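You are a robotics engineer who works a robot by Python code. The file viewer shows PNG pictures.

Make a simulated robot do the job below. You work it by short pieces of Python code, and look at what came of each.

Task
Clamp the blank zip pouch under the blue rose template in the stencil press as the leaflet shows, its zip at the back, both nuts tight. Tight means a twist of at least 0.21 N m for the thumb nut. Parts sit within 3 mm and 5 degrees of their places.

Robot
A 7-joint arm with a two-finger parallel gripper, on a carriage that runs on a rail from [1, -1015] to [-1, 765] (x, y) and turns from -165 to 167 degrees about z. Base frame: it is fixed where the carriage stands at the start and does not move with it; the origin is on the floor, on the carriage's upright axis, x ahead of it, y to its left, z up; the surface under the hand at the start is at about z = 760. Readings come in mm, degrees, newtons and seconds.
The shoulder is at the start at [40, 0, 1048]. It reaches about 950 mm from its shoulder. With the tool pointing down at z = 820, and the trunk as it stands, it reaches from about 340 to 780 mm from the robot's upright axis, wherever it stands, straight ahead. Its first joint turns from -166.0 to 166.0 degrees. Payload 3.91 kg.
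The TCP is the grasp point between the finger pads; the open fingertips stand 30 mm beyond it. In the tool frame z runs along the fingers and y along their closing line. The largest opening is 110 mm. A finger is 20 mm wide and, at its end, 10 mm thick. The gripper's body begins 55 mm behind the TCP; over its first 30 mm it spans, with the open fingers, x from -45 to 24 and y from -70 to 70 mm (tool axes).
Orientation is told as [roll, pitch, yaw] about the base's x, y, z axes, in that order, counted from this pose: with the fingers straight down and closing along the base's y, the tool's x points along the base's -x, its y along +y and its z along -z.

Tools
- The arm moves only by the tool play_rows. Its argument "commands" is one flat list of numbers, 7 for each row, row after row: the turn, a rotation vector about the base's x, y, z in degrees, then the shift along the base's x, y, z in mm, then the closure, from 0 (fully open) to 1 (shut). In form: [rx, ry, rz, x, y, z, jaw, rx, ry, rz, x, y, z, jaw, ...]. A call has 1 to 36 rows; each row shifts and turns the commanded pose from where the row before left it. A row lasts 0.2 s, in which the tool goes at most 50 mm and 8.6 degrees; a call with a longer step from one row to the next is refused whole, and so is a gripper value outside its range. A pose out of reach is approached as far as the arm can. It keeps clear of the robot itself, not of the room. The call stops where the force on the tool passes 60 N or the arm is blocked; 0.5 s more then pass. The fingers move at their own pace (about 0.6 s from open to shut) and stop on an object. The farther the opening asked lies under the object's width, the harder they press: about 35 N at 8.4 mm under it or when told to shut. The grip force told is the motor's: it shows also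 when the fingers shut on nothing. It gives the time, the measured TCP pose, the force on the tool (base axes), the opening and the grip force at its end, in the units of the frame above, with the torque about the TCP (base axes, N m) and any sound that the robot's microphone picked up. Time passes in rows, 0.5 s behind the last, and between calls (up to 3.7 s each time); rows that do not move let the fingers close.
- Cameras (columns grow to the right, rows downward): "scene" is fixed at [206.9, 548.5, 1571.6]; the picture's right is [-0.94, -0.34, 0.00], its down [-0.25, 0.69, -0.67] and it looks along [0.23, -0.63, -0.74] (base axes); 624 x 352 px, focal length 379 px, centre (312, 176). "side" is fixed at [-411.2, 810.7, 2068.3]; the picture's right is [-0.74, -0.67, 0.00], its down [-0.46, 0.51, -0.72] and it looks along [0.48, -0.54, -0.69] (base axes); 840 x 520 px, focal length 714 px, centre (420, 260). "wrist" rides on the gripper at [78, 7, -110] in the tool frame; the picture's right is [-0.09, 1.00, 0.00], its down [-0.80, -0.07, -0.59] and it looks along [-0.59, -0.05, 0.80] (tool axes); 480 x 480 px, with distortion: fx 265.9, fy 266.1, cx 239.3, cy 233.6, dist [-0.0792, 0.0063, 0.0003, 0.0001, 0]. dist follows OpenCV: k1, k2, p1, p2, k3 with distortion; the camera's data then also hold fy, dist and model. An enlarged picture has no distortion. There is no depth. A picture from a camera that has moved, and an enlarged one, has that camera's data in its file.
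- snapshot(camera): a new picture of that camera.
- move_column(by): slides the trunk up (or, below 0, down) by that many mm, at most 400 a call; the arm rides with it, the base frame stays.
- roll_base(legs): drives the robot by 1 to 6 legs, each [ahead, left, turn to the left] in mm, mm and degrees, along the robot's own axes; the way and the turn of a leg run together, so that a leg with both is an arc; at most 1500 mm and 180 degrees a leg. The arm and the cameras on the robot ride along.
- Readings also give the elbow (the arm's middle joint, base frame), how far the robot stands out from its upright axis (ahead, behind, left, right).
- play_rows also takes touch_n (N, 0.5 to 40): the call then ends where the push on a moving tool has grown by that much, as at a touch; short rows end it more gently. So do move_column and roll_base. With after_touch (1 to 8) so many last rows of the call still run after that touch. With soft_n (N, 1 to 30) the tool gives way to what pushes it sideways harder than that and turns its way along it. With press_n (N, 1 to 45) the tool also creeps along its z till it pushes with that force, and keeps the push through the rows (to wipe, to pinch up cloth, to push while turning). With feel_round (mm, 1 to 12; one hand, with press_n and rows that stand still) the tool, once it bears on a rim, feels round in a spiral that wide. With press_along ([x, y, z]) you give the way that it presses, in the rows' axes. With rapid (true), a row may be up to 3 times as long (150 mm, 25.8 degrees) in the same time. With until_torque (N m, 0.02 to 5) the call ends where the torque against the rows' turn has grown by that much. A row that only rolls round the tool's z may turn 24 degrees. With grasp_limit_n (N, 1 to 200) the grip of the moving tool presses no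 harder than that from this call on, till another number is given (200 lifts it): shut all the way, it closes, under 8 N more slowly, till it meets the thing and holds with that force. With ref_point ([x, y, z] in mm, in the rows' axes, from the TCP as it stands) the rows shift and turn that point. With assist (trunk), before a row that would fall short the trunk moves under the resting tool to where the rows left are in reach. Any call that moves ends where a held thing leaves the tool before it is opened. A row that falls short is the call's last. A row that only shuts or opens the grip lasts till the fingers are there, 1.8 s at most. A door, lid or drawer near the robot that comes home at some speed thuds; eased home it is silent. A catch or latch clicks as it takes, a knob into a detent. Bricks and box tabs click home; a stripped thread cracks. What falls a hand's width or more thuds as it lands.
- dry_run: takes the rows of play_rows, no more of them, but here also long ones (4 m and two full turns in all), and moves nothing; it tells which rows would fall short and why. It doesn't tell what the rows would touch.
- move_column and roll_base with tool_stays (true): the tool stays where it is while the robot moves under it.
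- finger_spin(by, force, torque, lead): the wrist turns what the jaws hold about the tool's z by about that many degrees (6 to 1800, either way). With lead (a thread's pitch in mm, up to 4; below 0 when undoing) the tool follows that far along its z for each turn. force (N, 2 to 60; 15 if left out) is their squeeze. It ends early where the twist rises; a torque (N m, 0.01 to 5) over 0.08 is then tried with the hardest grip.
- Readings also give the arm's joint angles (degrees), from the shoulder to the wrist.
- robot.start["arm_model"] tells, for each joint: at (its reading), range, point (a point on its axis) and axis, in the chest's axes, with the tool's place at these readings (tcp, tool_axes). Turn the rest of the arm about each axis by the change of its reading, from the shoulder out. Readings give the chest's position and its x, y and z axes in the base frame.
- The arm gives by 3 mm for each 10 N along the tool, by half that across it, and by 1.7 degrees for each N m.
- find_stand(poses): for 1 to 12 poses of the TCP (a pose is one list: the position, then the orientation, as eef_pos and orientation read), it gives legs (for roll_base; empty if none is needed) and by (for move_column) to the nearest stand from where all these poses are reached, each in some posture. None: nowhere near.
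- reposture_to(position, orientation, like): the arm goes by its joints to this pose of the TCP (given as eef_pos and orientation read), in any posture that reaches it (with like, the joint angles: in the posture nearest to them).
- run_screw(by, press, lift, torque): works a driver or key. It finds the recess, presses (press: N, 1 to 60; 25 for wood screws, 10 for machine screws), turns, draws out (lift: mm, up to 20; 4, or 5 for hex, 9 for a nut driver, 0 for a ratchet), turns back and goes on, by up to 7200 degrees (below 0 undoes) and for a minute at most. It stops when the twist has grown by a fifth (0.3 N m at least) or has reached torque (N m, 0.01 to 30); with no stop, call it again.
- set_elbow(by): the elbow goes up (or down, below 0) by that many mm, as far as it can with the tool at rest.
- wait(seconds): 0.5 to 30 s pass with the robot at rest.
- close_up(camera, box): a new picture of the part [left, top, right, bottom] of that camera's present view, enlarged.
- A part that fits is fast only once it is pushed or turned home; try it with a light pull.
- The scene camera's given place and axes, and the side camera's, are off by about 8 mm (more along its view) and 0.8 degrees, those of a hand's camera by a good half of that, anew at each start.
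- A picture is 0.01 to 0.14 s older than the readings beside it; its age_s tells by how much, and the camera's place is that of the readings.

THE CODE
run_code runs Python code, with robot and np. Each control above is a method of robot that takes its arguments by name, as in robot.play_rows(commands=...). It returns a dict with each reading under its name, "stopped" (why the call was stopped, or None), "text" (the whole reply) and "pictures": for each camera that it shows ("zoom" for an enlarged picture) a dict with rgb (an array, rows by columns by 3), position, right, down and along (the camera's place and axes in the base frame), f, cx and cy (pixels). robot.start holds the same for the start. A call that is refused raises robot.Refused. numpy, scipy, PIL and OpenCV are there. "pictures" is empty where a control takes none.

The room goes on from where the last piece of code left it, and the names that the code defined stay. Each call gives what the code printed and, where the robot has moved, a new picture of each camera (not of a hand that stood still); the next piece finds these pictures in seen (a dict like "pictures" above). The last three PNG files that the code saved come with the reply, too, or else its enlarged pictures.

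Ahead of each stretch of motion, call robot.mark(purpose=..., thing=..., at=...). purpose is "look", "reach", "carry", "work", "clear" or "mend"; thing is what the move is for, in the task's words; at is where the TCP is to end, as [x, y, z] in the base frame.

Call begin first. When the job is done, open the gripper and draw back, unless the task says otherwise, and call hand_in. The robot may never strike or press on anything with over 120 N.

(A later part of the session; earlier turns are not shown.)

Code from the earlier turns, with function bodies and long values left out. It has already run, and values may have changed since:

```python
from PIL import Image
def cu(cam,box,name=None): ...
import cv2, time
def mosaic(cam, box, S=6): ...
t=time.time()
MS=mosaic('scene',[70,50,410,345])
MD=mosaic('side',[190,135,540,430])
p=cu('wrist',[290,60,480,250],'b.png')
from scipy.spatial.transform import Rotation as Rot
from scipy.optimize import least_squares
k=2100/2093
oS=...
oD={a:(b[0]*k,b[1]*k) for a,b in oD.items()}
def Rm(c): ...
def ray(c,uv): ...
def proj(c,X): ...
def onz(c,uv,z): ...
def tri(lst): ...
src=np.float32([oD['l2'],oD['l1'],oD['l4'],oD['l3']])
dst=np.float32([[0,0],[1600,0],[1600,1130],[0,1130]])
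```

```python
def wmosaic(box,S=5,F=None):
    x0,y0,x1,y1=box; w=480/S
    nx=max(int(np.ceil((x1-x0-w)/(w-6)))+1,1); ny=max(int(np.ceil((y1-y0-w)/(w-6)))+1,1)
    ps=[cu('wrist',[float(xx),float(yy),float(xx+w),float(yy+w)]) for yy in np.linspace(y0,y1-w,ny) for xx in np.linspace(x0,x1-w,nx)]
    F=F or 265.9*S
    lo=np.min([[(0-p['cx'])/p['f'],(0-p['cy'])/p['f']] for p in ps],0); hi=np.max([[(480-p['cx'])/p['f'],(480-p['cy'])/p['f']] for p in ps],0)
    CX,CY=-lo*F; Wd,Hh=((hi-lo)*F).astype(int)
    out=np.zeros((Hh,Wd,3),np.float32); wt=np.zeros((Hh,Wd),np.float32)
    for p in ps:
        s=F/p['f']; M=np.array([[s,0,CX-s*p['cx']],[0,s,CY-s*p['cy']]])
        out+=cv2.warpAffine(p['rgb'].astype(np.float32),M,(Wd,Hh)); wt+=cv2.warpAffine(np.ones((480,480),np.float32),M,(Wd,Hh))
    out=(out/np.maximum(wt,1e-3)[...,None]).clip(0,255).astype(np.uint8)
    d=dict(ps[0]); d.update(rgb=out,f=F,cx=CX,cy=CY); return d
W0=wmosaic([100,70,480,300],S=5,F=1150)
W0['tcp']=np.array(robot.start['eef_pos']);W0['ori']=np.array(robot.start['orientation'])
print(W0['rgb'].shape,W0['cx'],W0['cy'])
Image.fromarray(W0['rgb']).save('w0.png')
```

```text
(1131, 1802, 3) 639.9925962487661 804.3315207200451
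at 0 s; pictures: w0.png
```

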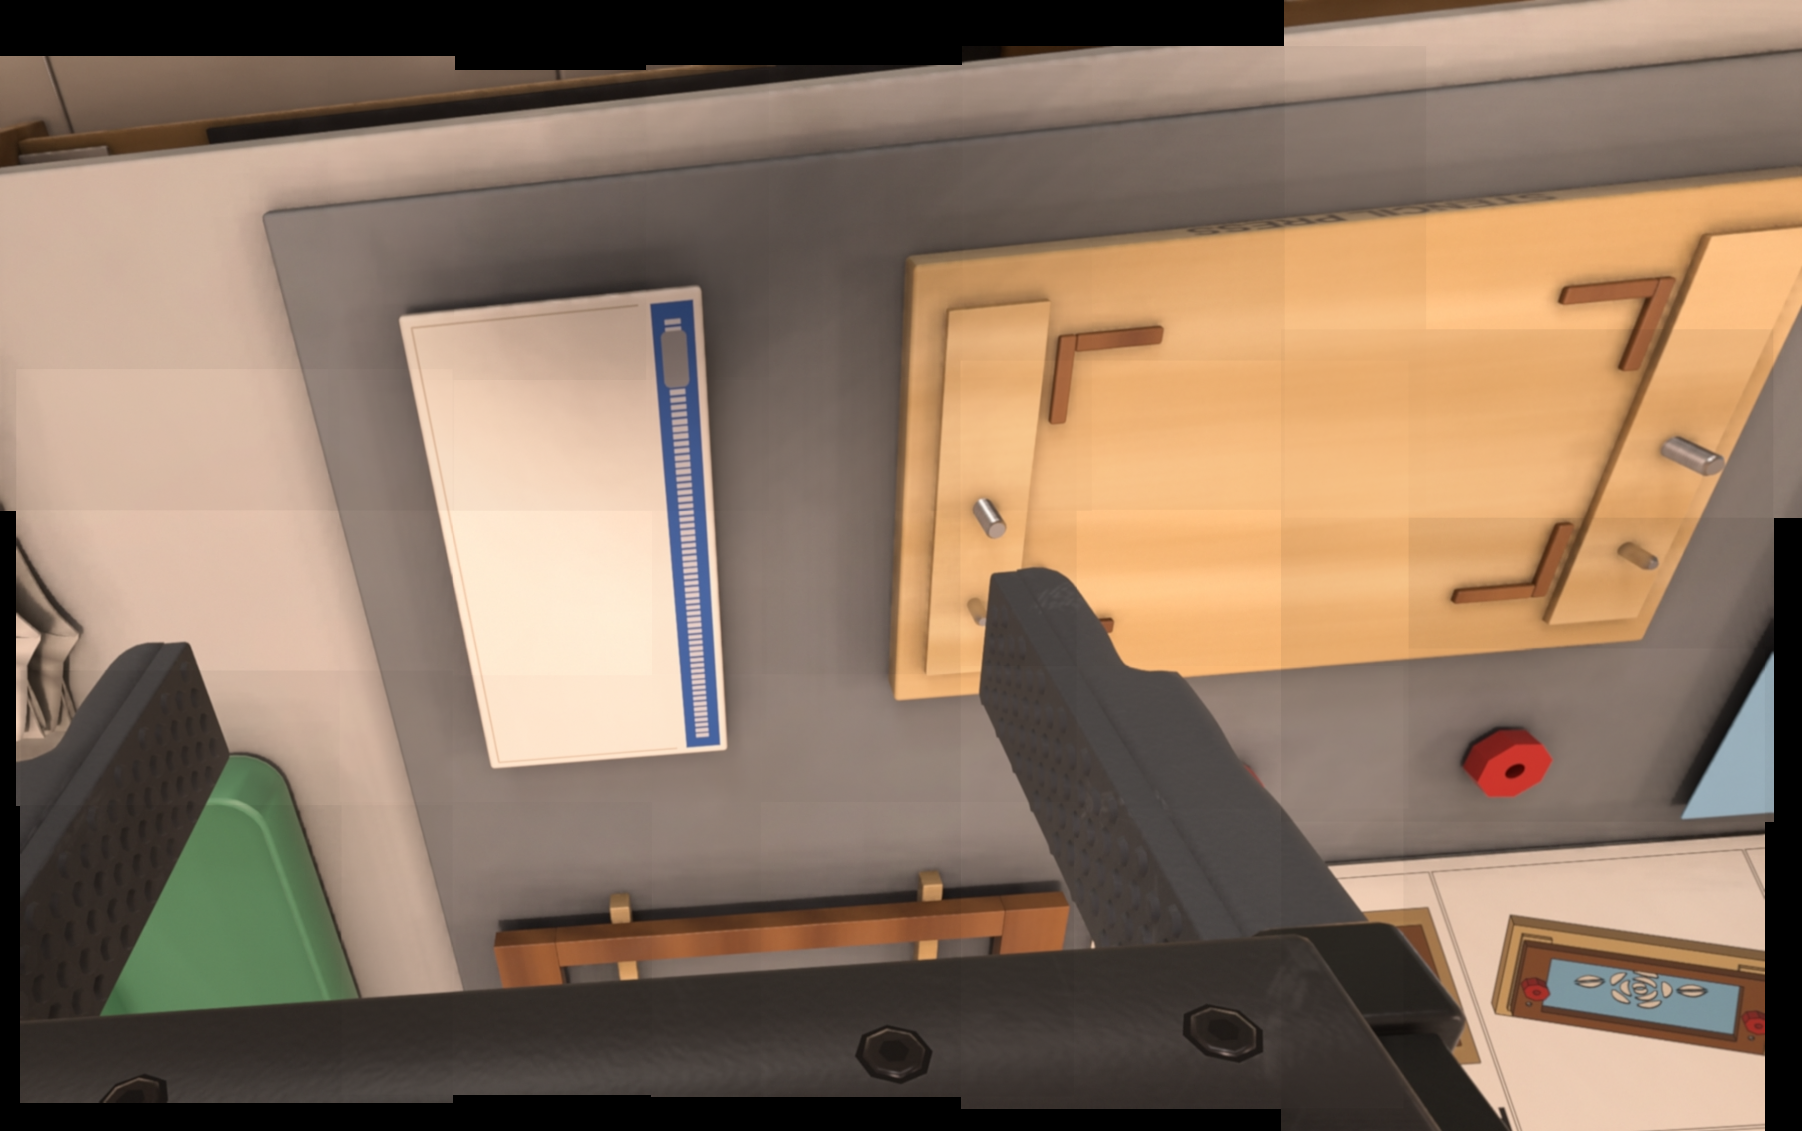

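```python
R0=np.diag([-1.,1,-1])
def Rtool(ori): return Rot.from_euler('xyz',ori,degrees=True).as_matrix()@R0
def ori_of(R): return Rot.from_matrix(R@R0.T).as_euler('xyz',degrees=True)
Rt=Rtool(W0['ori']); print(Rt.T@(W0['position']-W0['tcp']), Rt.T@Rm(W0))
oW=dict(q1=(493,768),q2=(400,318),q3=(701,288),q4=(727,749),b1=(896,699),b2=(910,263),b4=(1645,638),sR=(995,529),sL=(1714,464),pL=(1652,563),nL=(1514,770),tA=(1681,819),f2=(495,946),f3=(1069,905),m2=(265,214),
 r1=(927,674),r2=(949,311),r3=(1049,302),r5=(1549,624),r6=(1708,237),r8=(1638,617),k2=(1061,337),k3=(1675,279),k4=(1548,595))
oS.update(r1=(1503,563),r2=(1792,633),r3=(1774,685),r4=(1480,610),r5=(1306,947),r6=(1636,1046),r7=(1612,1114),r8=(1273,1011),k1=(1503,624),k2=(1744,688),k3=(1612,1027),k4=(1339,944),b3b=(1634,1177),b4b=(1232,1049),f3b=(1186,612))
oD.update({a:(b[0]*k,b[1]*k) for a,b in dict(r1=(1522,676),r2=(1788,837),r3=(1736,880),r4=(1469,718),r5=(1109,993),r6=(1377,1182),r7=(1316,1232),r8=(1046,1043),k1=(1482,742),k2=(1703,876),k3=(1364,1156),k4=(1141,1002),b3b=(1324,1306),b4b=(1004,1074),f3b=(1173,638)).items()})
P0=dict(bx=403,by=-121,ba=0,bz=775,bL=324,bW=180,bH=18,sD=264,sH=30,pX=43,pH=22,rH=4,rO=148,rI=115,rW=150,kH=3,kL=110,kW=60,
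 tx=455,ty=172,ta=90,tz=775,tL=296,tW=140,fx=699,fy=-350,fa=0,fz=780,fL=296,fW=140,fH=12,qx=414,qy=-418,qa=90,qz=775,qL=200,qW=104,
 nRx=572,nRy=-128,nLx=567,nLy=4,nz=772,mx=560,my=-130,ma=0,mz=757,mL=800,mW=560)
def loc(P,o,u,v,z):
    a=np.radians(P[o+'a']); return np.array([P[o+'x']+u*np.cos(a)-v*np.sin(a),P[o+'y']+u*np.sin(a)+v*np.cos(a),P[o+'z']+z])
def model(P):
    X={}
    L,W=P['bL']/2,P['bW']/2
    for n,(u,v) in dict(b1=(W,-L),b2=(-W,-L),b3=(-W,L),b4=(W,L)).items(): X[n]=loc(P,'b',u,v,0); X[n+'b']=loc(P,'b',u,v,P['mz']-P['bz'])
    s=P['sD']/2
    X['sR']=loc(P,'b',0,-s,P['sH']);X['sL']=loc(P,'b',0,s,P['sH']);X['pR']=loc(P,'b',P['pX'],-s,P['pH']);X['pL']=loc(P,'b',P['pX'],s,P['pH'])
    W=P['rW']/2
    for n,(u,v) in dict(r1=(W,-P['rO']),r2=(-W,-P['rO']),r3=(-W,-P['rI']),r4=(W,-P['rI']),r5=(W,P['rI']),r6=(-W,P['rI']),r7=(-W,P['rO']),r8=(W,P['rO'])).items(): X[n]=loc(P,'b',u,v,P['rH'])
    L,W=P['kL'],P['kW']
    for n,(u,v) in dict(k1=(W,-L),k2=(-W,-L),k3=(-W,L),k4=(W,L)).items(): X[n]=loc(P,'b',u,v,P['kH'])
    L,W=P['tL']/2,P['tW']/2
    for n,(u,v) in dict(tD=(W,-L),tA=(-W,-L),tB=(-W,L),tC=(W,L),thBf=(0,-s),thBn=(0,s),thSf=(P['pX'],-s),thSn=(P['pX'],s)).items(): X[n]=loc(P,'t',u,v,0)
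    L,W=P['fL']/2,P['fW']/2
    for n,(u,v) in dict(f1=(W,-L),f2=(-W,-L),f3=(-W,L),f4=(W,L),fhB=(0,-s),fhB2=(0,s),fhS=(P['pX'],-s),fhS2=(P['pX'],s)).items(): X[n]=loc(P,'f',u,v,0)
    X['f3b']=loc(P,'f',-W,L,-P['fH'])
    L,W=P['qL']/2,P['qW']/2
    for n,(u,v) in dict(q4=(W,-L),q1=(-W,-L),q2=(-W,L),q3=(W,L)).items(): X[n]=loc(P,'q',u,v,0)
    L,W=P['mL']/2,P['mW']/2
    for n,(u,v) in dict(m1=(W,-L),m2=(-W,-L),m3=(-W,L),m4=(W,L)).items(): X[n]=loc(P,'m',u,v,0)
    X['nR']=np.array([P['nRx'],P['nRy'],P['nz']]);X['nL']=np.array([P['nLx'],P['nLy'],P['nz']])
    return X
def corr(c,d):
    R=Rm(c); R2=R@Rot.from_rotvec(np.radians(d[3:6])).as_matrix()
    o=dict(c); o.update(position=np.array(c['position'])+R@d[:3],right=R2[:,0],down=R2[:,1],along=R2[:,2]); return o
VIEWS=[('scene',MS,oS,1.2),('side',MD,oD,1.2),('wrist',W0,oW,1.5)]
TOOLOBS=[('wrist',W0,[((10,55,30),(992,574)),((-10,55,30),(980,692)),((10,-55,30),(188,643)),((-10,-55,30),(229,756))],8)]
keys=list(P0)
def unpack(x): return dict(scene=x[0:6],side=x[6:12],wrist=x[12:18]),dict(zip(keys,x[18:]))
def res(x,show=False):
    D,P=unpack(x); X=model(P); r=[]
    for cam,c,o,s in VIEWS:
        cc=corr(c,D[cam]); ns=[n for n in o if n in X]
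        e=proj(cc,np.array([X[n] for n in ns]))-np.array([o[n] for n in ns]); r+=list((e/s).ravel())
        if show: print(cam,{n:tuple(np.round(v,1).tolist()) for n,v in zip(ns,e) if np.abs(v).max()>2},np.sqrt((e**2).mean()))
    for cam,c,o,s in TOOLOBS:
        cc=corr(c,D[cam]); Rt=Rtool(c['ori'])
        e=proj(cc,np.array([c['tcp']+Rt@np.array(a) for a,b in o]))-np.array([b for a,b in o]); r+=list((e/s).ravel())
        if show: print('tool',cam,e.ravel())
    for cam,sp,sa in (('scene',6,0.5),('side',6,0.5),('wrist',3,0.3)):
        r+=list(D[cam][:3]/np.array([sp,sp,sp*1.7]))+list(D[cam][3:]/sa)
    return np.array(r)
x0=np.r_[np.zeros(18),[P0[a] for a in keys]]
sol=least_squares(res,x0,loss='soft_l1',f_scale=2); D,P=unpack(sol.x); res(sol.x,True)
sd=np.sqrt(np.diag(np.linalg.inv(sol.jac.T@sol.jac)))
print(D); print({a:(round(float(P[a]),1),round(float(s),1)) for a,s in zip(keys,sd[18:])})
```

```text
[  77.51    8.16 -109.7 ] [[-0.09 -0.8  -0.59]
 [ 1.   -0.07 -0.05]
 [-0.   -0.59  0.8 ]]
scene {'f3': (-1.2, -2.3), 'r2': (-0.1, 3.5)} 0.8384733739075095
side {'q3': (-2.8, 0.0), 'm4': (-0.1, -2.9), 'k1': (0.8, -3.2), 'k2': (-0.5, -2.1)} 0.8504555822620626
wrist {'b2': (4.4, 3.2), 'b4': (-2.9, 0.7), 'k4': (-3.4, 0.6)} 1.3404964626542468
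tool wrist [ 1.12 -2.05  0.08  8.19  0.59 -6.13  2.57  0.43]
Traceback (most recent call last):
  File "code6", line 57, in <module>
    sd=np.sqrt(np.diag(np.linalg.inv(sol.jac.T@sol.jac)))
                       ~~~~~~~~~~~~~^^^^^^^^^^^^^^^^^^^
numpy.linalg.LinAlgError: Singular matrix
at 0 s; pictures: none, as the robot has not moved
```

```python
def report(sol):
    D,P=unpack(sol.x)
    sd=np.sqrt(np.diag(np.linalg.inv(sol.jac.T@sol.jac+1e-6*np.eye(len(sol.x)))))
    print(D); print({a:(round(float(P[a]),1),round(float(s),1)) for a,s in zip(keys,sd[18:])})
report(sol)
CS,CD,CW0=corr(MS,D['scene']),corr(MD,D['side']),corr(W0,D['wrist'])
for a in ('l1','l2','l3','l4'): print(a,tri([(CS,oS[a]),(CD,oD[a])]))
print('table edge',onz(CW0,(0,172),P['mz']-5),onz(CW0,(1600,8),P['mz']-5),onz(CS,(1597,1765),P['mz']-5),onz(CD,(1025*k,1760*k),P['mz']-5))
z=cu('scene',[350,0,470,68],'a.png')
z=cu('scene',[380,130,624,352],'b.png')
Image.fromarray(MS['rgb'][1180:1450,950:1450]).resize((1500,810),Image.LANCZOS).save('c.png')
```

```text
{'scene': array([-7.26,  0.81,  5.28,  0.24,  0.19, -0.55]), 'side': array([ 1.56,  0.92,  1.03,  0.12, -0.38, -0.3 ]), 'wrist': array([ 5.26, -0.93, -3.48,  0.11, -0.05,  0.11])}
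{'bx': (403.4, 1.7), 'by': (-108.4, 1.5), 'ba': (0.3, 0.2), 'bz': (783.8, 2.9), 'bL': (317.7, 1.7), 'bW': (178.4, 1.0), 'bH': (154.7, 1000.0), 'sD': (259.1, 1.4), 'sH': (27.9, 0.5), 'pX': (42.1, 0.3), 'pH': (21.3, 0.5), 'rH': (5.3, 0.3), 'rO': (147.4, 0.8), 'rI': (111.7, 0.6), 'rW': (148.8, 0.8), 'kH': (4.8, 0.4), 'kL': (105.8, 0.6), 'kW': (61.4, 0.4), 'tx': (452.2, 2.2), 'ty': (180.7, 2.9), 'ta': (90.3, 0.2), 'tz': (779.5, 3.0), 'tL': (291.0, 1.6), 'tW': (131.3, 0.8), 'fx': (688.5, 2.9), 'fy': (-321.6, 1.5), 'fa': (0.2, 0.2), 'fz': (790.4, 2.9), 'fL': (290.4, 1.6), 'fW': (139.3, 1.0), 'fH': (11.8, 0.7), 'qx': (414.4, 1.7), 'qy': (-397.3, 1.0), 'qa': (90.3, 0.2), 'qz': (783.3, 3.0), 'qL': (197.8, 1.2), 'qW': (108.5, 0.7), 'nRx': (564.7, 2.3), 'nRy': (-107.1, 1.8), 'nLx': (559.0, 2.4), 'nLy': (21.5, 2.3), 'nz': (783.1, 3.0), 'mx': (551.7, 2.3), 'my': (-106.8, 1.7), 'ma': (0.3, 0.2), 'mz': (767.3, 3.0), 'mL': (775.4, 4.1), 'mW': (545.8, 3.0)}
l1 (array([ 771.09, -152.39, 1030.44]), [np.float64(0.012266225009139532), np.float64(0.012266225009295329)])
l2 (array([ 774.12,  264.92, 1026.46]), [np.float64(0.006771285615564364), np.float64(0.006771285615419138)])
l3 (array([618.29, 266.66, 772.2 ]), [np.float64(0.04077345838761862), np.float64(0.04077345838760775)])
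l4 (array([ 619.79, -151.3 ,  772.77]), [np.float64(0.020461725428269257), np.float64(0.02046172542831545)])
table edge [ 259.71 -587.06  762.28] [260.72 -42.28 762.28] [256.27 274.22 762.28] [254.33 268.8  762.28]
at 0 s; pictures: a.png, b.png, c.png
```

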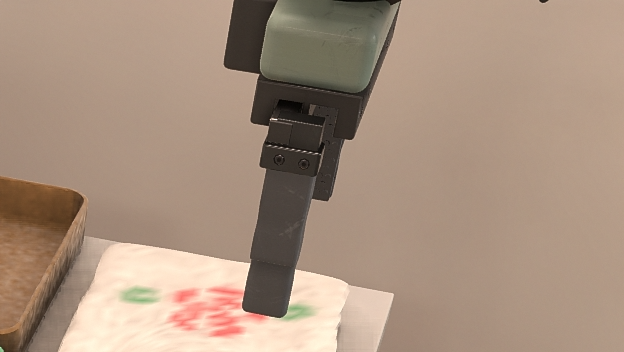

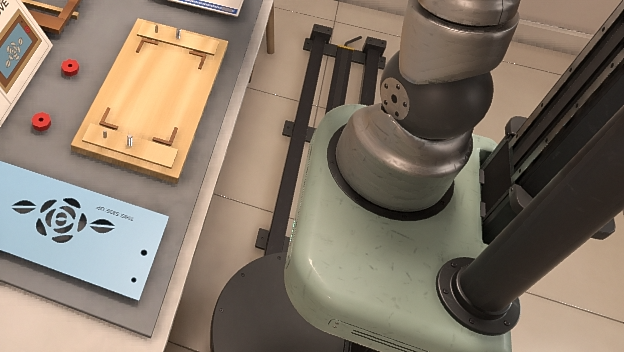

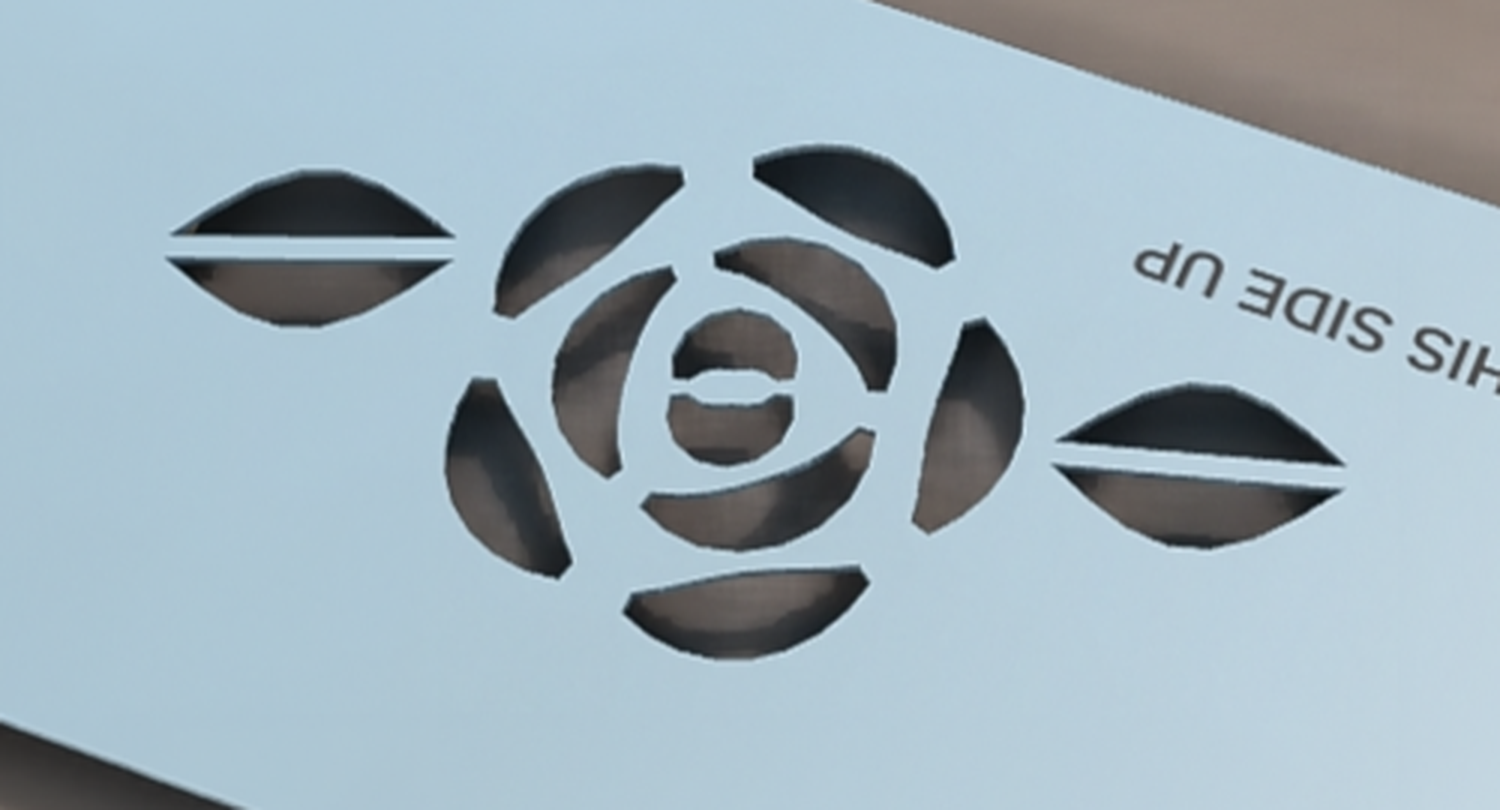

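```python
def toolray(c,uv):
    o,d=ray(c,uv); Rt=Rtool(c['ori']); return Rt.T@(o-c['tcp']),Rt.T@d
def toolplane(c,uv,ax,val):
    o,d=toolray(c,uv); return o+d*(val-o[ax])/d[ax]
for uv in [(992,574),(1190,935),(1020,570),(1045,568),(1062,574),(1075,590),(1122,660),(1135,669),(1175,673),(1215,720),(1250,775),(1365,920),(1395,925),(1463,1020)]:
    print(uv,toolplane(CW0,uv,0,10))
print('inner',[toolplane(CW0,uv,1,55) for uv in [(992,574),(980,692),(1190,935),(1095,940),(1015,772)]])
Wf=cu('wrist',[0,0,480,480],'a.png')
G=mosaic('scene',[350,0,460,70]); Image.fromarray(G['rgb']).resize((1320,840),Image.LANCZOS).save('b.png')
AM=robot.start['arm_model']
def fk(q):
    R=np.eye(3);t=np.zeros(3);pts=[]
    for i in range(7):
        ax=np.array(AM['axis'][i]);ax=ax/np.linalg.norm(ax);p=np.array(AM['point'][i])
        pts.append(R@p+t)
        Ri=Rot.from_rotvec(ax*np.radians(q[i]-AM['at'][i])).as_matrix()
        t=R@(p-Ri@p)+t; R=R@Ri
    return R@np.array(AM['tcp'])+t,R@R0,np.array(pts)
lim=np.array(AM['range'])
def ik(p,R,q0,chest):
    def f(q):
        a,b,_=fk(q); m=(q-lim.mean(1))/(lim[:,1]-lim[:,0])*2
        return np.r_[a+chest-p,300*Rot.from_matrix(b@R.T).as_rotvec(),0.002*(q-q0),0.4*m**4]
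    s=least_squares(f,np.clip(q0,lim[:,0]+.1,lim[:,1]-.1),bounds=(lim[:,0],lim[:,1])); return s.x,np.linalg.norm(s.fun[:6])
poses={'ppick':[414,-440,838,60,0,0],'pplace':[345,-108,850,60,0,-90],'prel':[345,-108,830,45,0,-90],'tpick':[452,127,838,60,0,0],'tplace':[318,-108,805,83,0,-90],'fpick':[627,-322,812,0,0,-90],'fplace':[342,-108,822,0,0,-90],'nR':[565,-107,802,0,0,0],'nL':[559,21,802,0,0,0],'sR':[403,-238,835,0,0,0],'sL':[403,22,835,0,0,0]}
for cy in (-450,-520,-600):
    q=np.array([0,10,0,110,0,60,0.]); print(cy)
    for n,v in poses.items():
        q,e=ik(np.array(v[:3]),Rtool(v[3:]),q,np.array([0,cy,1048])); print(' ',n,np.round(q),round(e,1),np.round(fk(q)[2][3]+[0,cy,1048]))
print(robot.find_stand(poses=[list(map(float,v)) for v in poses.values()])['text'])
```

```text
(992, 574) [10.   54.71 29.42]
(1190, 935) [ 10.    53.96 -40.73]
(1020, 570) [10.   58.53 29.94]
(1045, 568) [10.   61.81 29.93]
(1062, 574) [10.   63.41 27.78]
(1075, 590) [10.   63.65 22.98]
(1122, 660) [10.   63.49  4.75]
(1135, 669) [10.   64.22  2.55]
(1175, 673) [10.   68.12  1.04]
(1215, 720) [10.   68.58 -8.95]
(1250, 775) [ 10.    67.97 -19.02]
(1365, 920) [ 10.    68.47 -40.29]
(1395, 925) [ 10.    70.49 -41.1 ]
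(1463, 1020) [ 10.    70.04 -51.67]
inner [array([ 9.51, 55.  , 30.42]), array([-8.9 , 55.  , 30.45]), array([  8.19,  55.  , -38.89]), array([ -9.02,  55.  , -21.17]), array([-9.51, 55.  , 11.18])]
-450
  ppick [ 48.  50.  27. 122.  43.  50. -64.] 0.0 [ 263. -671. 1265.]
  pplace [-46.  46.  26. 131.  69. -74.  76.] 0.0 [ 234. -225. 1288.]
  prel [-41.  43.  27. 129.  73. -57.  68.] 0.0 [ 242. -252. 1305.]
  tpick [-40.  58.   6.  88. -73. -38. 125.] 0.0 [ 300. -228. 1217.]
  tplace [-84.  62.  -6. 124.  80. -79.  98.] 0.0 [  82.  -98. 1190.]
  fpick [-32.  57. -31.  84.  35.  49.  79.] 0.0 [ 335. -289. 1229.]
  fplace [-77.  43. -35. 116.  43.  35. 102.] 0.0 [ 124. -182. 1306.]
  nR [-44.  58. -18.  76.  20.  49.  20.] 0.0 [ 294. -222. 1218.]
  nL [-49.  70. -17.  50.  18.  62.  34.] 0.0 [ 290. -178. 1145.]
  sR [-42.  33. -13. 123.  17.  26.  15.] 0.0 [ 222. -299. 1348.]
  sL [-62.  50. -14.  85.  15.  46.  42.] 0.0 [ 197. -176. 1262.]
-520
  ppick [ 54.  58.  44. 126.  36.  34. -53.] 0.0 [ 259. -776. 1227.]
  pplace [-47.  51.  30. 119.  73. -77.  67.] 0.0 [ 240. -277. 1264.]
  prel [-43.  48.  31. 118.  80. -61.  59.] 0.0 [ 249. -299. 1279.]
  tpick [-48.  63.   2.  75. -76. -35. 137.] 0.0 [ 279. -255. 1184.]
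  tplace [-83.  63.  -4. 113.  82. -79.  87.] 0.0 [  85. -167. 1186.]
  fpick [-38.  60. -33.  79.  36.  52.  86.] 0.0 [ 323. -323. 1213.]
  fplace [-83.  49. -39. 105.  45.  43. 109.] 0.0 [ 101. -218. 1273.]
  nR [-50.  65. -23.  63.  25.  56.  25.] 0.0 [ 283. -256. 1179.]
  nL [-47.  87.  -7.  12.   7.  80.  45.] 5.7 [ 304. -245. 1027.]
  sR [-42.  35.  -5. 115.   6.  29.  33.] 0.0 [ 230. -355. 1335.]
  sL [-59.  57.  -5.  69.   5.  54.  53.] 0.0 [ 218. -230. 1222.]
-600
  ppick [ 24.  48.  24. 129.  74.  44. -78.] 0.0 [ 324. -711. 1278.]
  pplace [-63.  52.  16. 104.  84. -67.  59.] 0.0 [ 176. -308. 1254.]
  prel [-55.  51.  22. 102.  91. -57.  50.] 0.0 [ 209. -331. 1260.]
  tpick [-41.  76.  29.  53.  58.  19. -13.] 0.0 [ 313. -340. 1108.]
  tplace [-89.  67. -10.  98.  90. -73.  75.] 0.0 [  51. -236. 1163.]
  fpick [-46.  65. -39.  70.  42.  59.  92.] 0.0 [ 306. -361. 1181.]
  fplace [-88.  59. -46.  90.  50.  53. 115.] 0.0 [  79. -263. 1222.]
  nR [-53.  76. -30.  40.  31.  69.  33.] 0.0 [ 283. -311. 1106.]
  nL [-51.  87. -11.  12.  11.  75.  49.] 55.0 [ 285. -307. 1028.]
  sR [-52.  41.  -9. 105.  10.  35.  37.] 0.0 [ 216. -387. 1312.]
  sL [-62.  71.  -8.  41.   8.  69.  57.] 0.0 [ 217. -273. 1136.]
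legs: [[0.5, -373.6, 0.0]]
by: 0.0
at 0 s; pictures: scene, wrist, side, a.png, b.png
```

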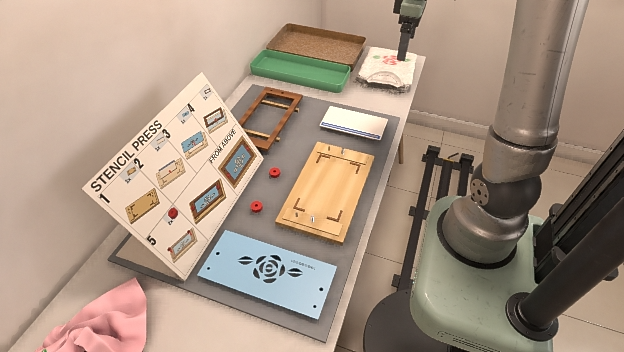

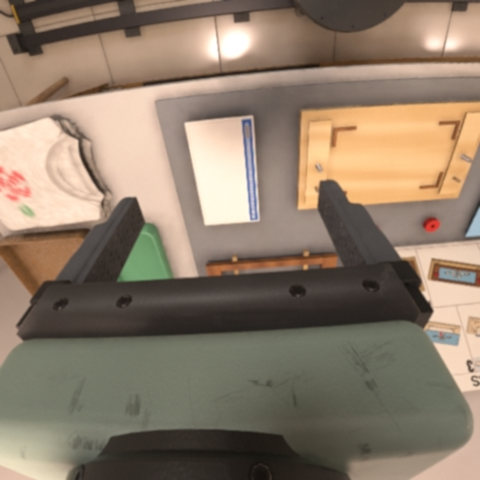

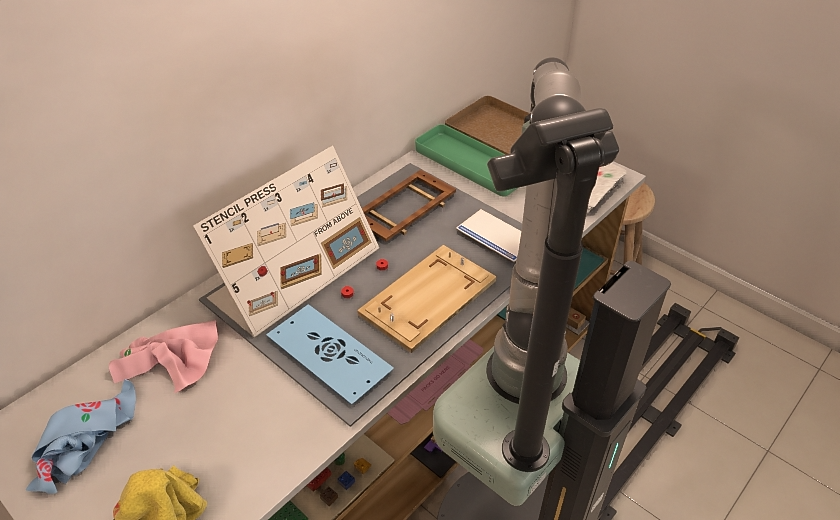

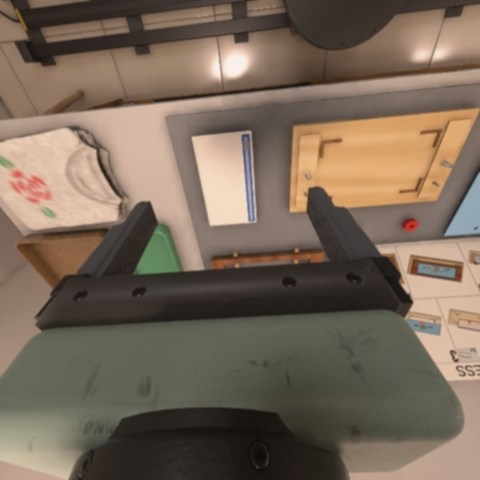

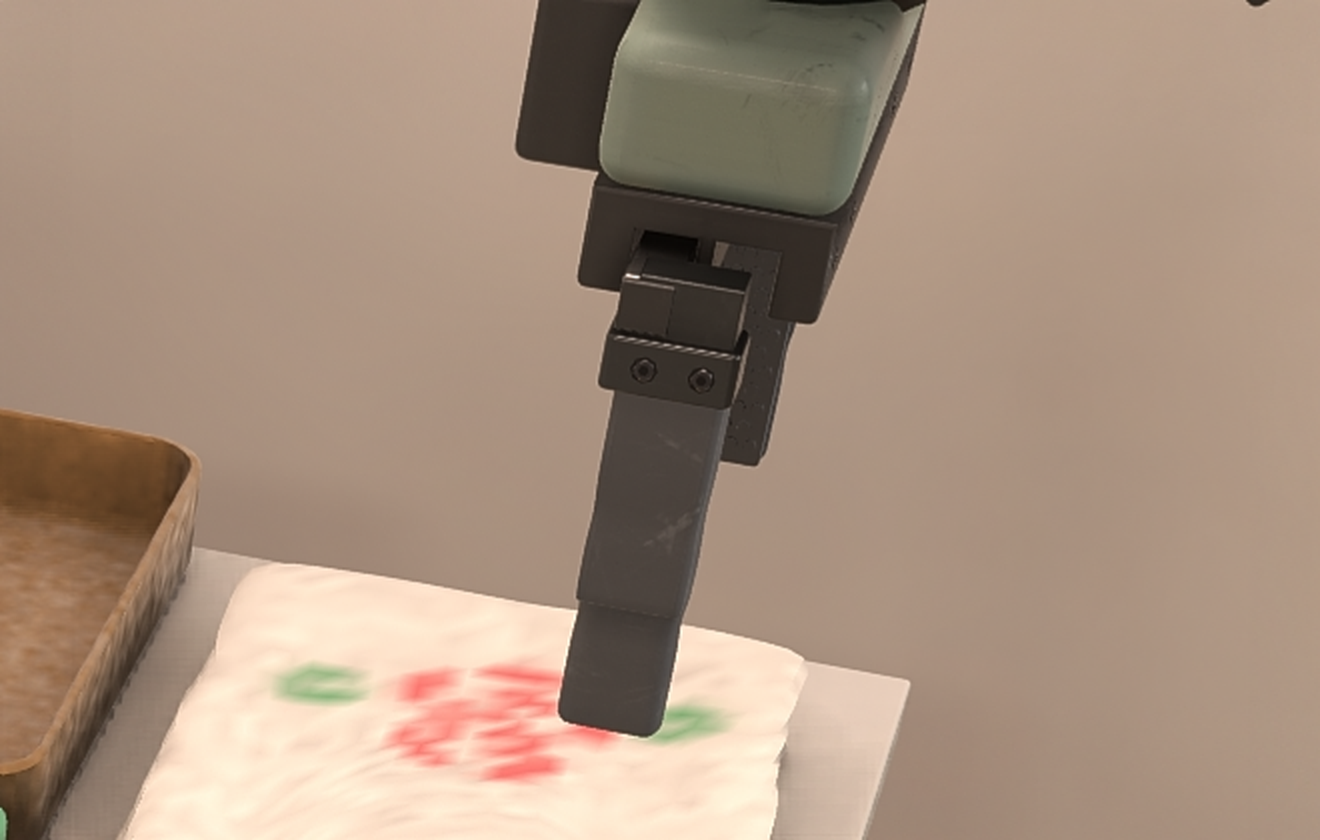

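```python
robot.mark(purpose="reach",thing="blank zip pouch",at=[414,-490,860])
r=robot.roll_base(legs=[[0.5,-470,0]],tool_stays=True)
print(r['text'])
LAST=r
```

```text
clock: 5.8
eef_pos: [300.5, -369.4, 1109.4]
orientation: [-0.1, 0.0, 0.3]
ft_force: [-0.3, 0.3, 0.2]
moment: [0.01, 0.0, -0.01]
finger_gap: 109.9
finger_force: 0.1
joint angles: [37.3, -15.3, 11.3, 128.7, 3.2, 66.4, -27.7]
elbow: [-9.1, -213.4, 1425.1]
trunk travel left (down, up): [-493.0, 97.0]
robot x, y, heading: [-0.2, -256.5, 0.3]
stands out: [353.0, 209.0, 1232.0, 969.0]
chest position: [1.5, -256.6, 1047.4]
chest axes: [[1.0, 0.0031, 0.0], [-0.0031, 1.0, -0.0002], [0.0, 0.0002, 1.0]]
cut short: leg 1
at 6 s; pictures: scene, wrist, side
```

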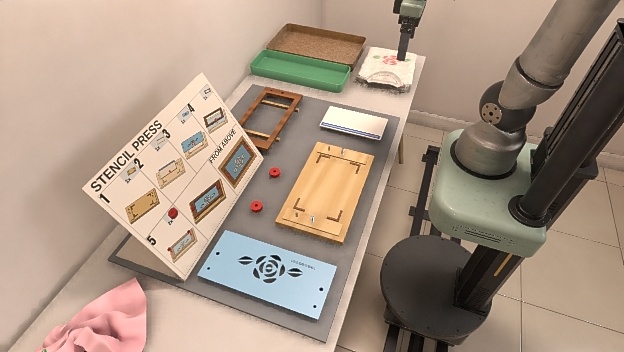

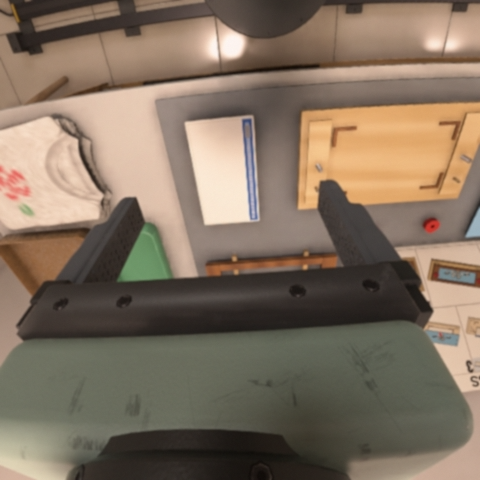

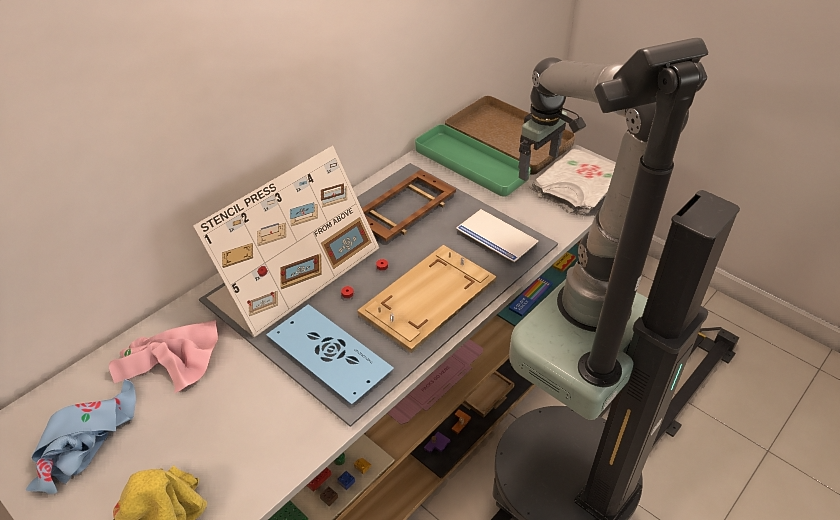

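```python
def tag(c,r=None):
    r=r or LAST; c['tcp']=np.array(r['eef_pos']); c['ori']=np.array(r['orientation']); return c
G1S=tag(mosaic('scene',[350,0,460,70])); G1D=tag(mosaic('side',[450,50,630,290]))
Image.fromarray(G1D['rgb']).save('a.png')
Image.fromarray(G1S['rgb']).resize((1320,840),Image.LANCZOS).save('b.png')
for i in range(3):
    s=robot.snapshot(camera='wrist'); print(s['text'][:200].replace('\n',' | '), s['pictures']['wrist']['position'], s['pictures']['wrist']['along'])
```

```text
taken [ 221.8 -362.4 1220.6] [ 0.59 -0.05 -0.8 ]
taken [ 221.8 -362.4 1220.6] [ 0.59 -0.05 -0.8 ]
taken [ 221.8 -362.4 1220.6] [ 0.59 -0.05 -0.8 ]
at 6 s; pictures: a.png, b.png
```

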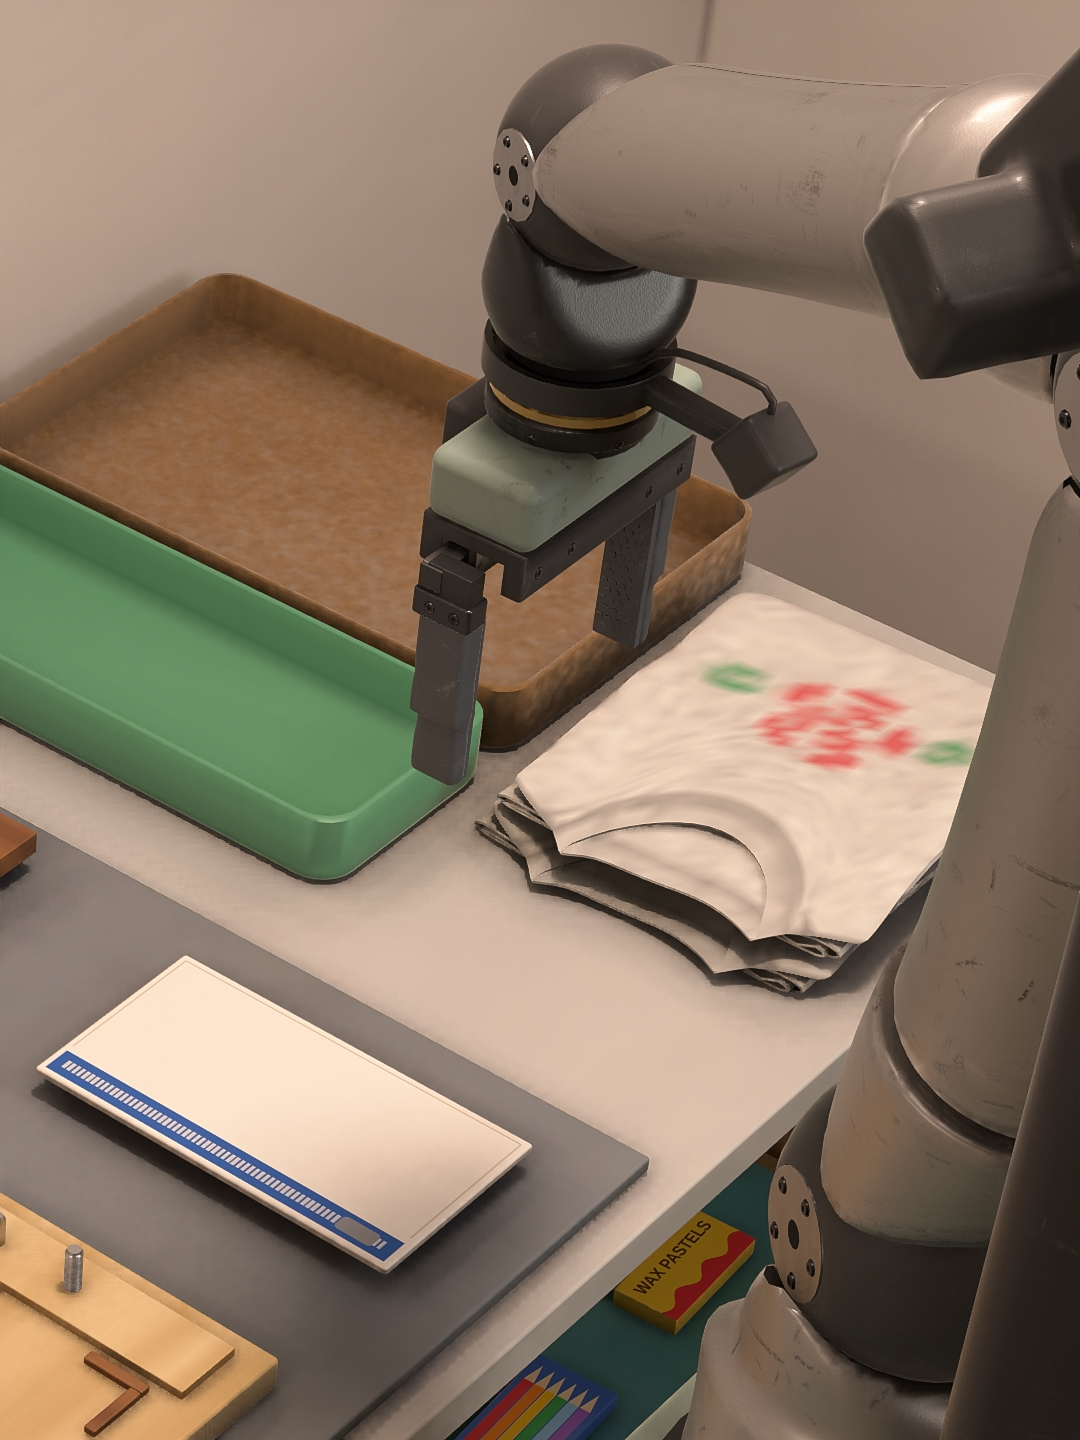

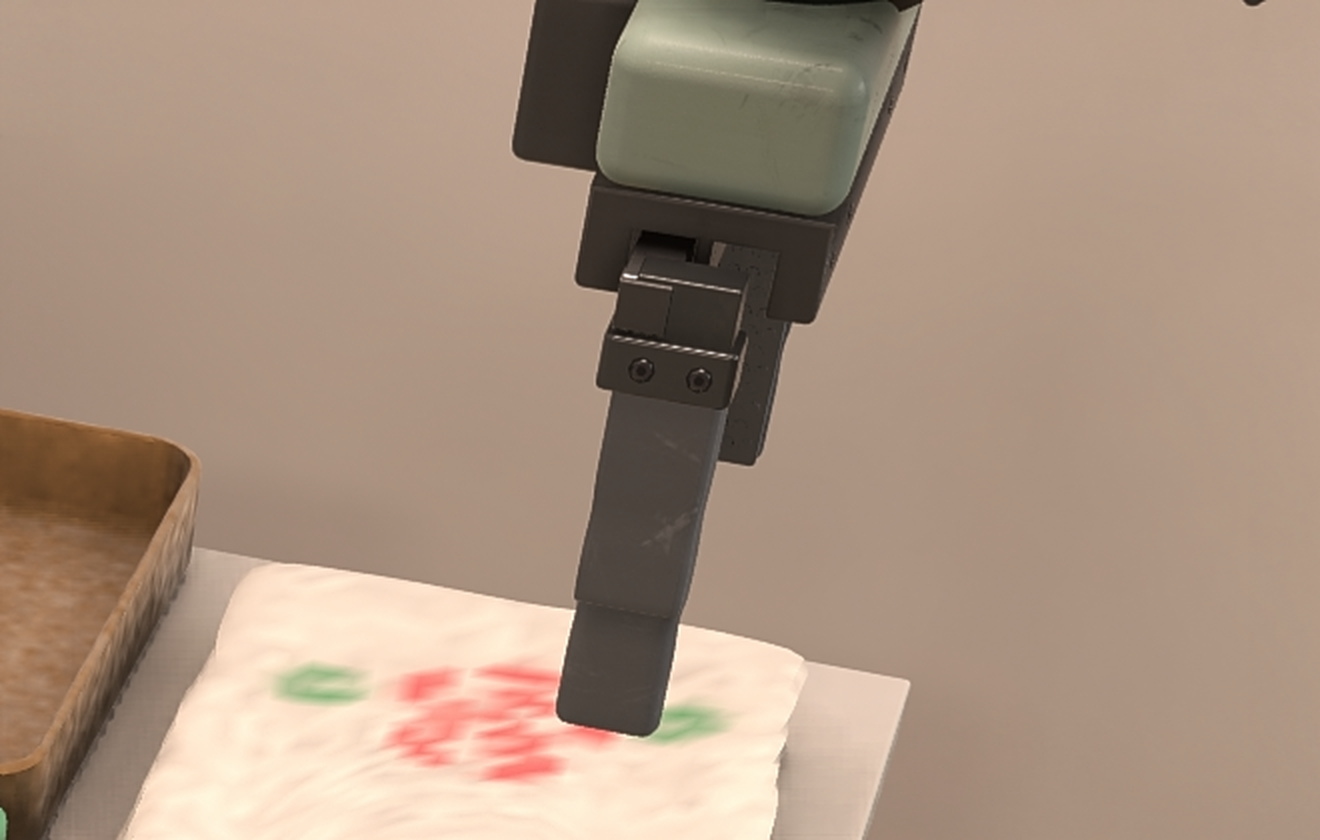

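```python
RM=R0.T@Rm(robot.start['pictures']['wrist']); TM=np.array([78.0,6.8,-110.2])
LOG=[]
def campose(c):
    R=Rm(c)@RM.T; return np.array(c['position'])-R@TM,R
def now():
    return campose(robot.snapshot(camera='wrist')['pictures']['wrist'])
def tag(c,pr=None):
    p,R=pr or now(); c['tcp']=p; c['ori']=ori_of(R); return c
tag(W0,campose(W0)); tag(G1S); tag(G1D)
def show(r):
    global LAST; LAST=r; p,R=now(); LOG.append((np.array(r['eef_pos']),np.array(r['orientation']),p,R))
    print('t',r['clock'],'pos',p,'ori',ori_of(R),'| read',r['eef_pos'],r['orientation'],'F',r['ft_force'],'M',r['moment'],'gap',r['finger_gap'],r['finger_force'],'q',r['joint angles'],'stop',r['stopped'])
    ex=[l for l in r['text'].split('\n') if l.split(':')[0] not in ('clock','eef_pos','orientation','ft_force','moment','finger_gap','finger_force','joint angles','elbow','trunk travel left (down, up)','robot x, y, heading','stands out','chest position','chest axes')]
    if ex: print('   ',ex)
LOG.append((np.array(robot.start['eef_pos']),np.array(robot.start['orientation']))+campose(W0)); show(LAST)
r=robot.roll_base(legs=[[0,-224,0]]); show(r); print(r['chest position'])
def seg(p0,Ra,p1,Rb,jaw,n=None,vs=45,va=8):
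    rv=np.degrees(Rot.from_matrix(Rb@Ra.T).as_rotvec()); d=np.array(p1,float)-p0
    n=n or max(1,int(np.ceil(max(np.linalg.norm(d)/vs,np.linalg.norm(rv)/va))))
    return [list(rv/n)+list(d/n)+[jaw]]*n
def flat(rows): return [float(v) for r in rows for v in r]
def dry(ps,jaw=0):
    p,R=now(); rows=[]
    for v in ps:
        rows+=seg(p,R,v[:3],Rtool(v[3:]),jaw,n=3); p,R=np.array(v[:3],float),Rtool(v[3:])
    return robot.dry_run(commands=flat(rows))['text']
print(dry([[414,-530,860,60,0,0],[414,-495,835,60,0,0],[414,-495,900,60,0,0],[345,-108,900,60,0,-90],[335,-108,850,60,0,-90],[300,-108,850,45,0,-90],[450,70,900,60,0,0],[450,70,835,60,0,0],[450,70,900,60,0,0],[318,-108,880,82,0,-90],[318,-108,805,82,0,-90]]))
```

```text
t 5.8 pos [ 299.76 -369.17 1110.37] ori [-0.07  0.03  0.13] | read [300.5, -369.4, 1109.4] [-0.1, 0.0, 0.3] F [-0.3, 0.3, 0.2] M [0.01, 0.0, -0.01] gap 109.9 0.1 q [37.3, -15.3, 11.3, 128.7, 3.2, 66.4, -27.7] stop None
    ['cut short: leg 1']
t 7.7 pos [ 300.82 -595.19 1110.13] ori [-0.04  0.05  0.14] | read [301.3, -595.5, 1110.0] [-0.1, 0.0, 0.3] F [0.4, 0.1, -0.5] M [-0.02, -0.01, -0.01] gap 109.9 0.1 q [37.3, -15.3, 11.3, 128.7, 3.2, 66.4, -27.7] stop None
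[1.0, -481.2, 1047.4]
would fall short: row 10, 11, 12, 13, 14, 15, 16, 17, 18, 19, 20, 29, 30, 31, 32, 33 (row 10: joint 4 at its end (1 is at the shoulder); short by 17.0 mm and 4.0 degrees; another posture of the arm reaches the last pose; with assist the robot looks for a place from which the rows are in reach)
at 8 s; pictures: scene, wrist, side
```

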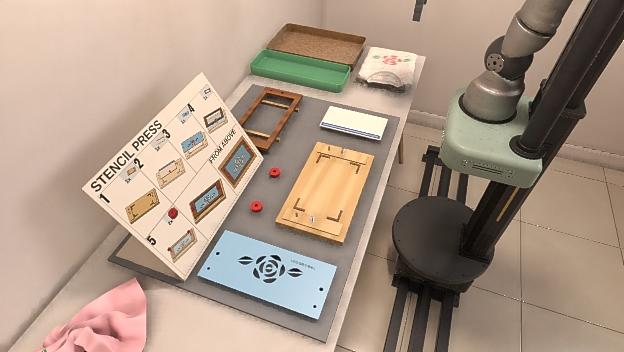

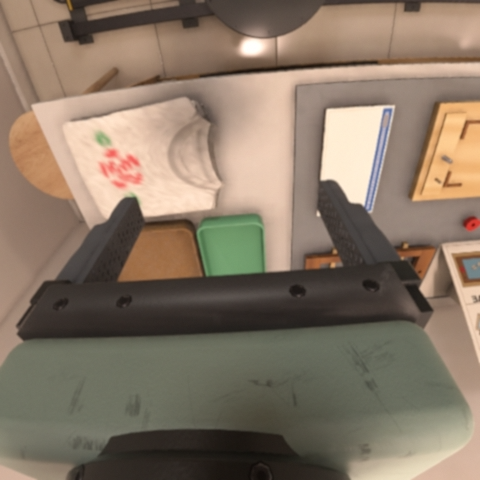

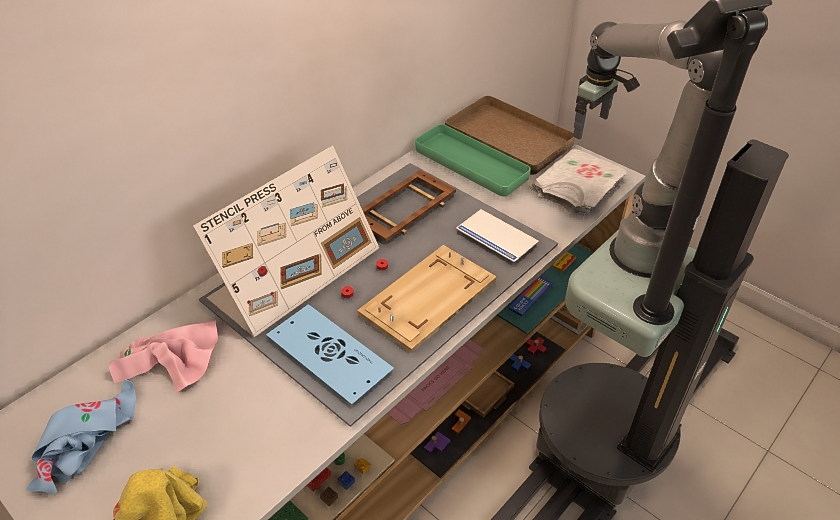

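```python
pre=[[414,-530,860,60,0,0],[414,-495,900,60,0,0]]
print('A',dry(pre+[[440,-200,900,60,0,-15],[400,-120,900,60,0,-55],[345,-108,900,60,0,-90],[335,-108,850,60,0,-90],[300,-108,850,45,0,-90]]))
print('B',dry(pre+[[520,-330,900,60,0,-40],[460,-170,900,60,0,-70],[345,-108,900,60,0,-90],[335,-108,850,60,0,-90],[300,-108,850,45,0,-90]]))
print('C',dry(pre+[[450,70,900,60,0,0],[450,70,835,60,0,0],[450,70,900,60,0,0],[318,-108,880,82,0,-90],[318,-108,805,82,0,-90]]))
print('D',dry(pre+[[440,-200,900,80,0,-15],[400,-120,900,80,0,-55],[345,-108,900,80,0,-90],[330,-108,805,80,0,-90],[300,-108,850,45,0,-90]]))
W1=tag(wmosaic([190,60,480,280],S=5,F=1150)); Image.fromarray(W1['rgb']).save('a.png')
G2D=tag(mosaic('side',[540,55,680,145])); Image.fromarray(G2D['rgb']).resize((1680,1080),Image.LANCZOS).save('b.png')
```

```text
A every row is in reach
B every row is in reach
C every row is in reach
D would fall short: row 14, 15, 16, 17, 18, 19, 20, 21 (row 14: joint 2, 6 at its end (1 is at the shoulder); short by 7.0 mm and 4.0 degrees; another posture of the arm reaches the last pose; with assist the robot looks for a place from which the rows are in reach)
at 8 s; pictures: scene, wrist, side, a.png, b.png
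```

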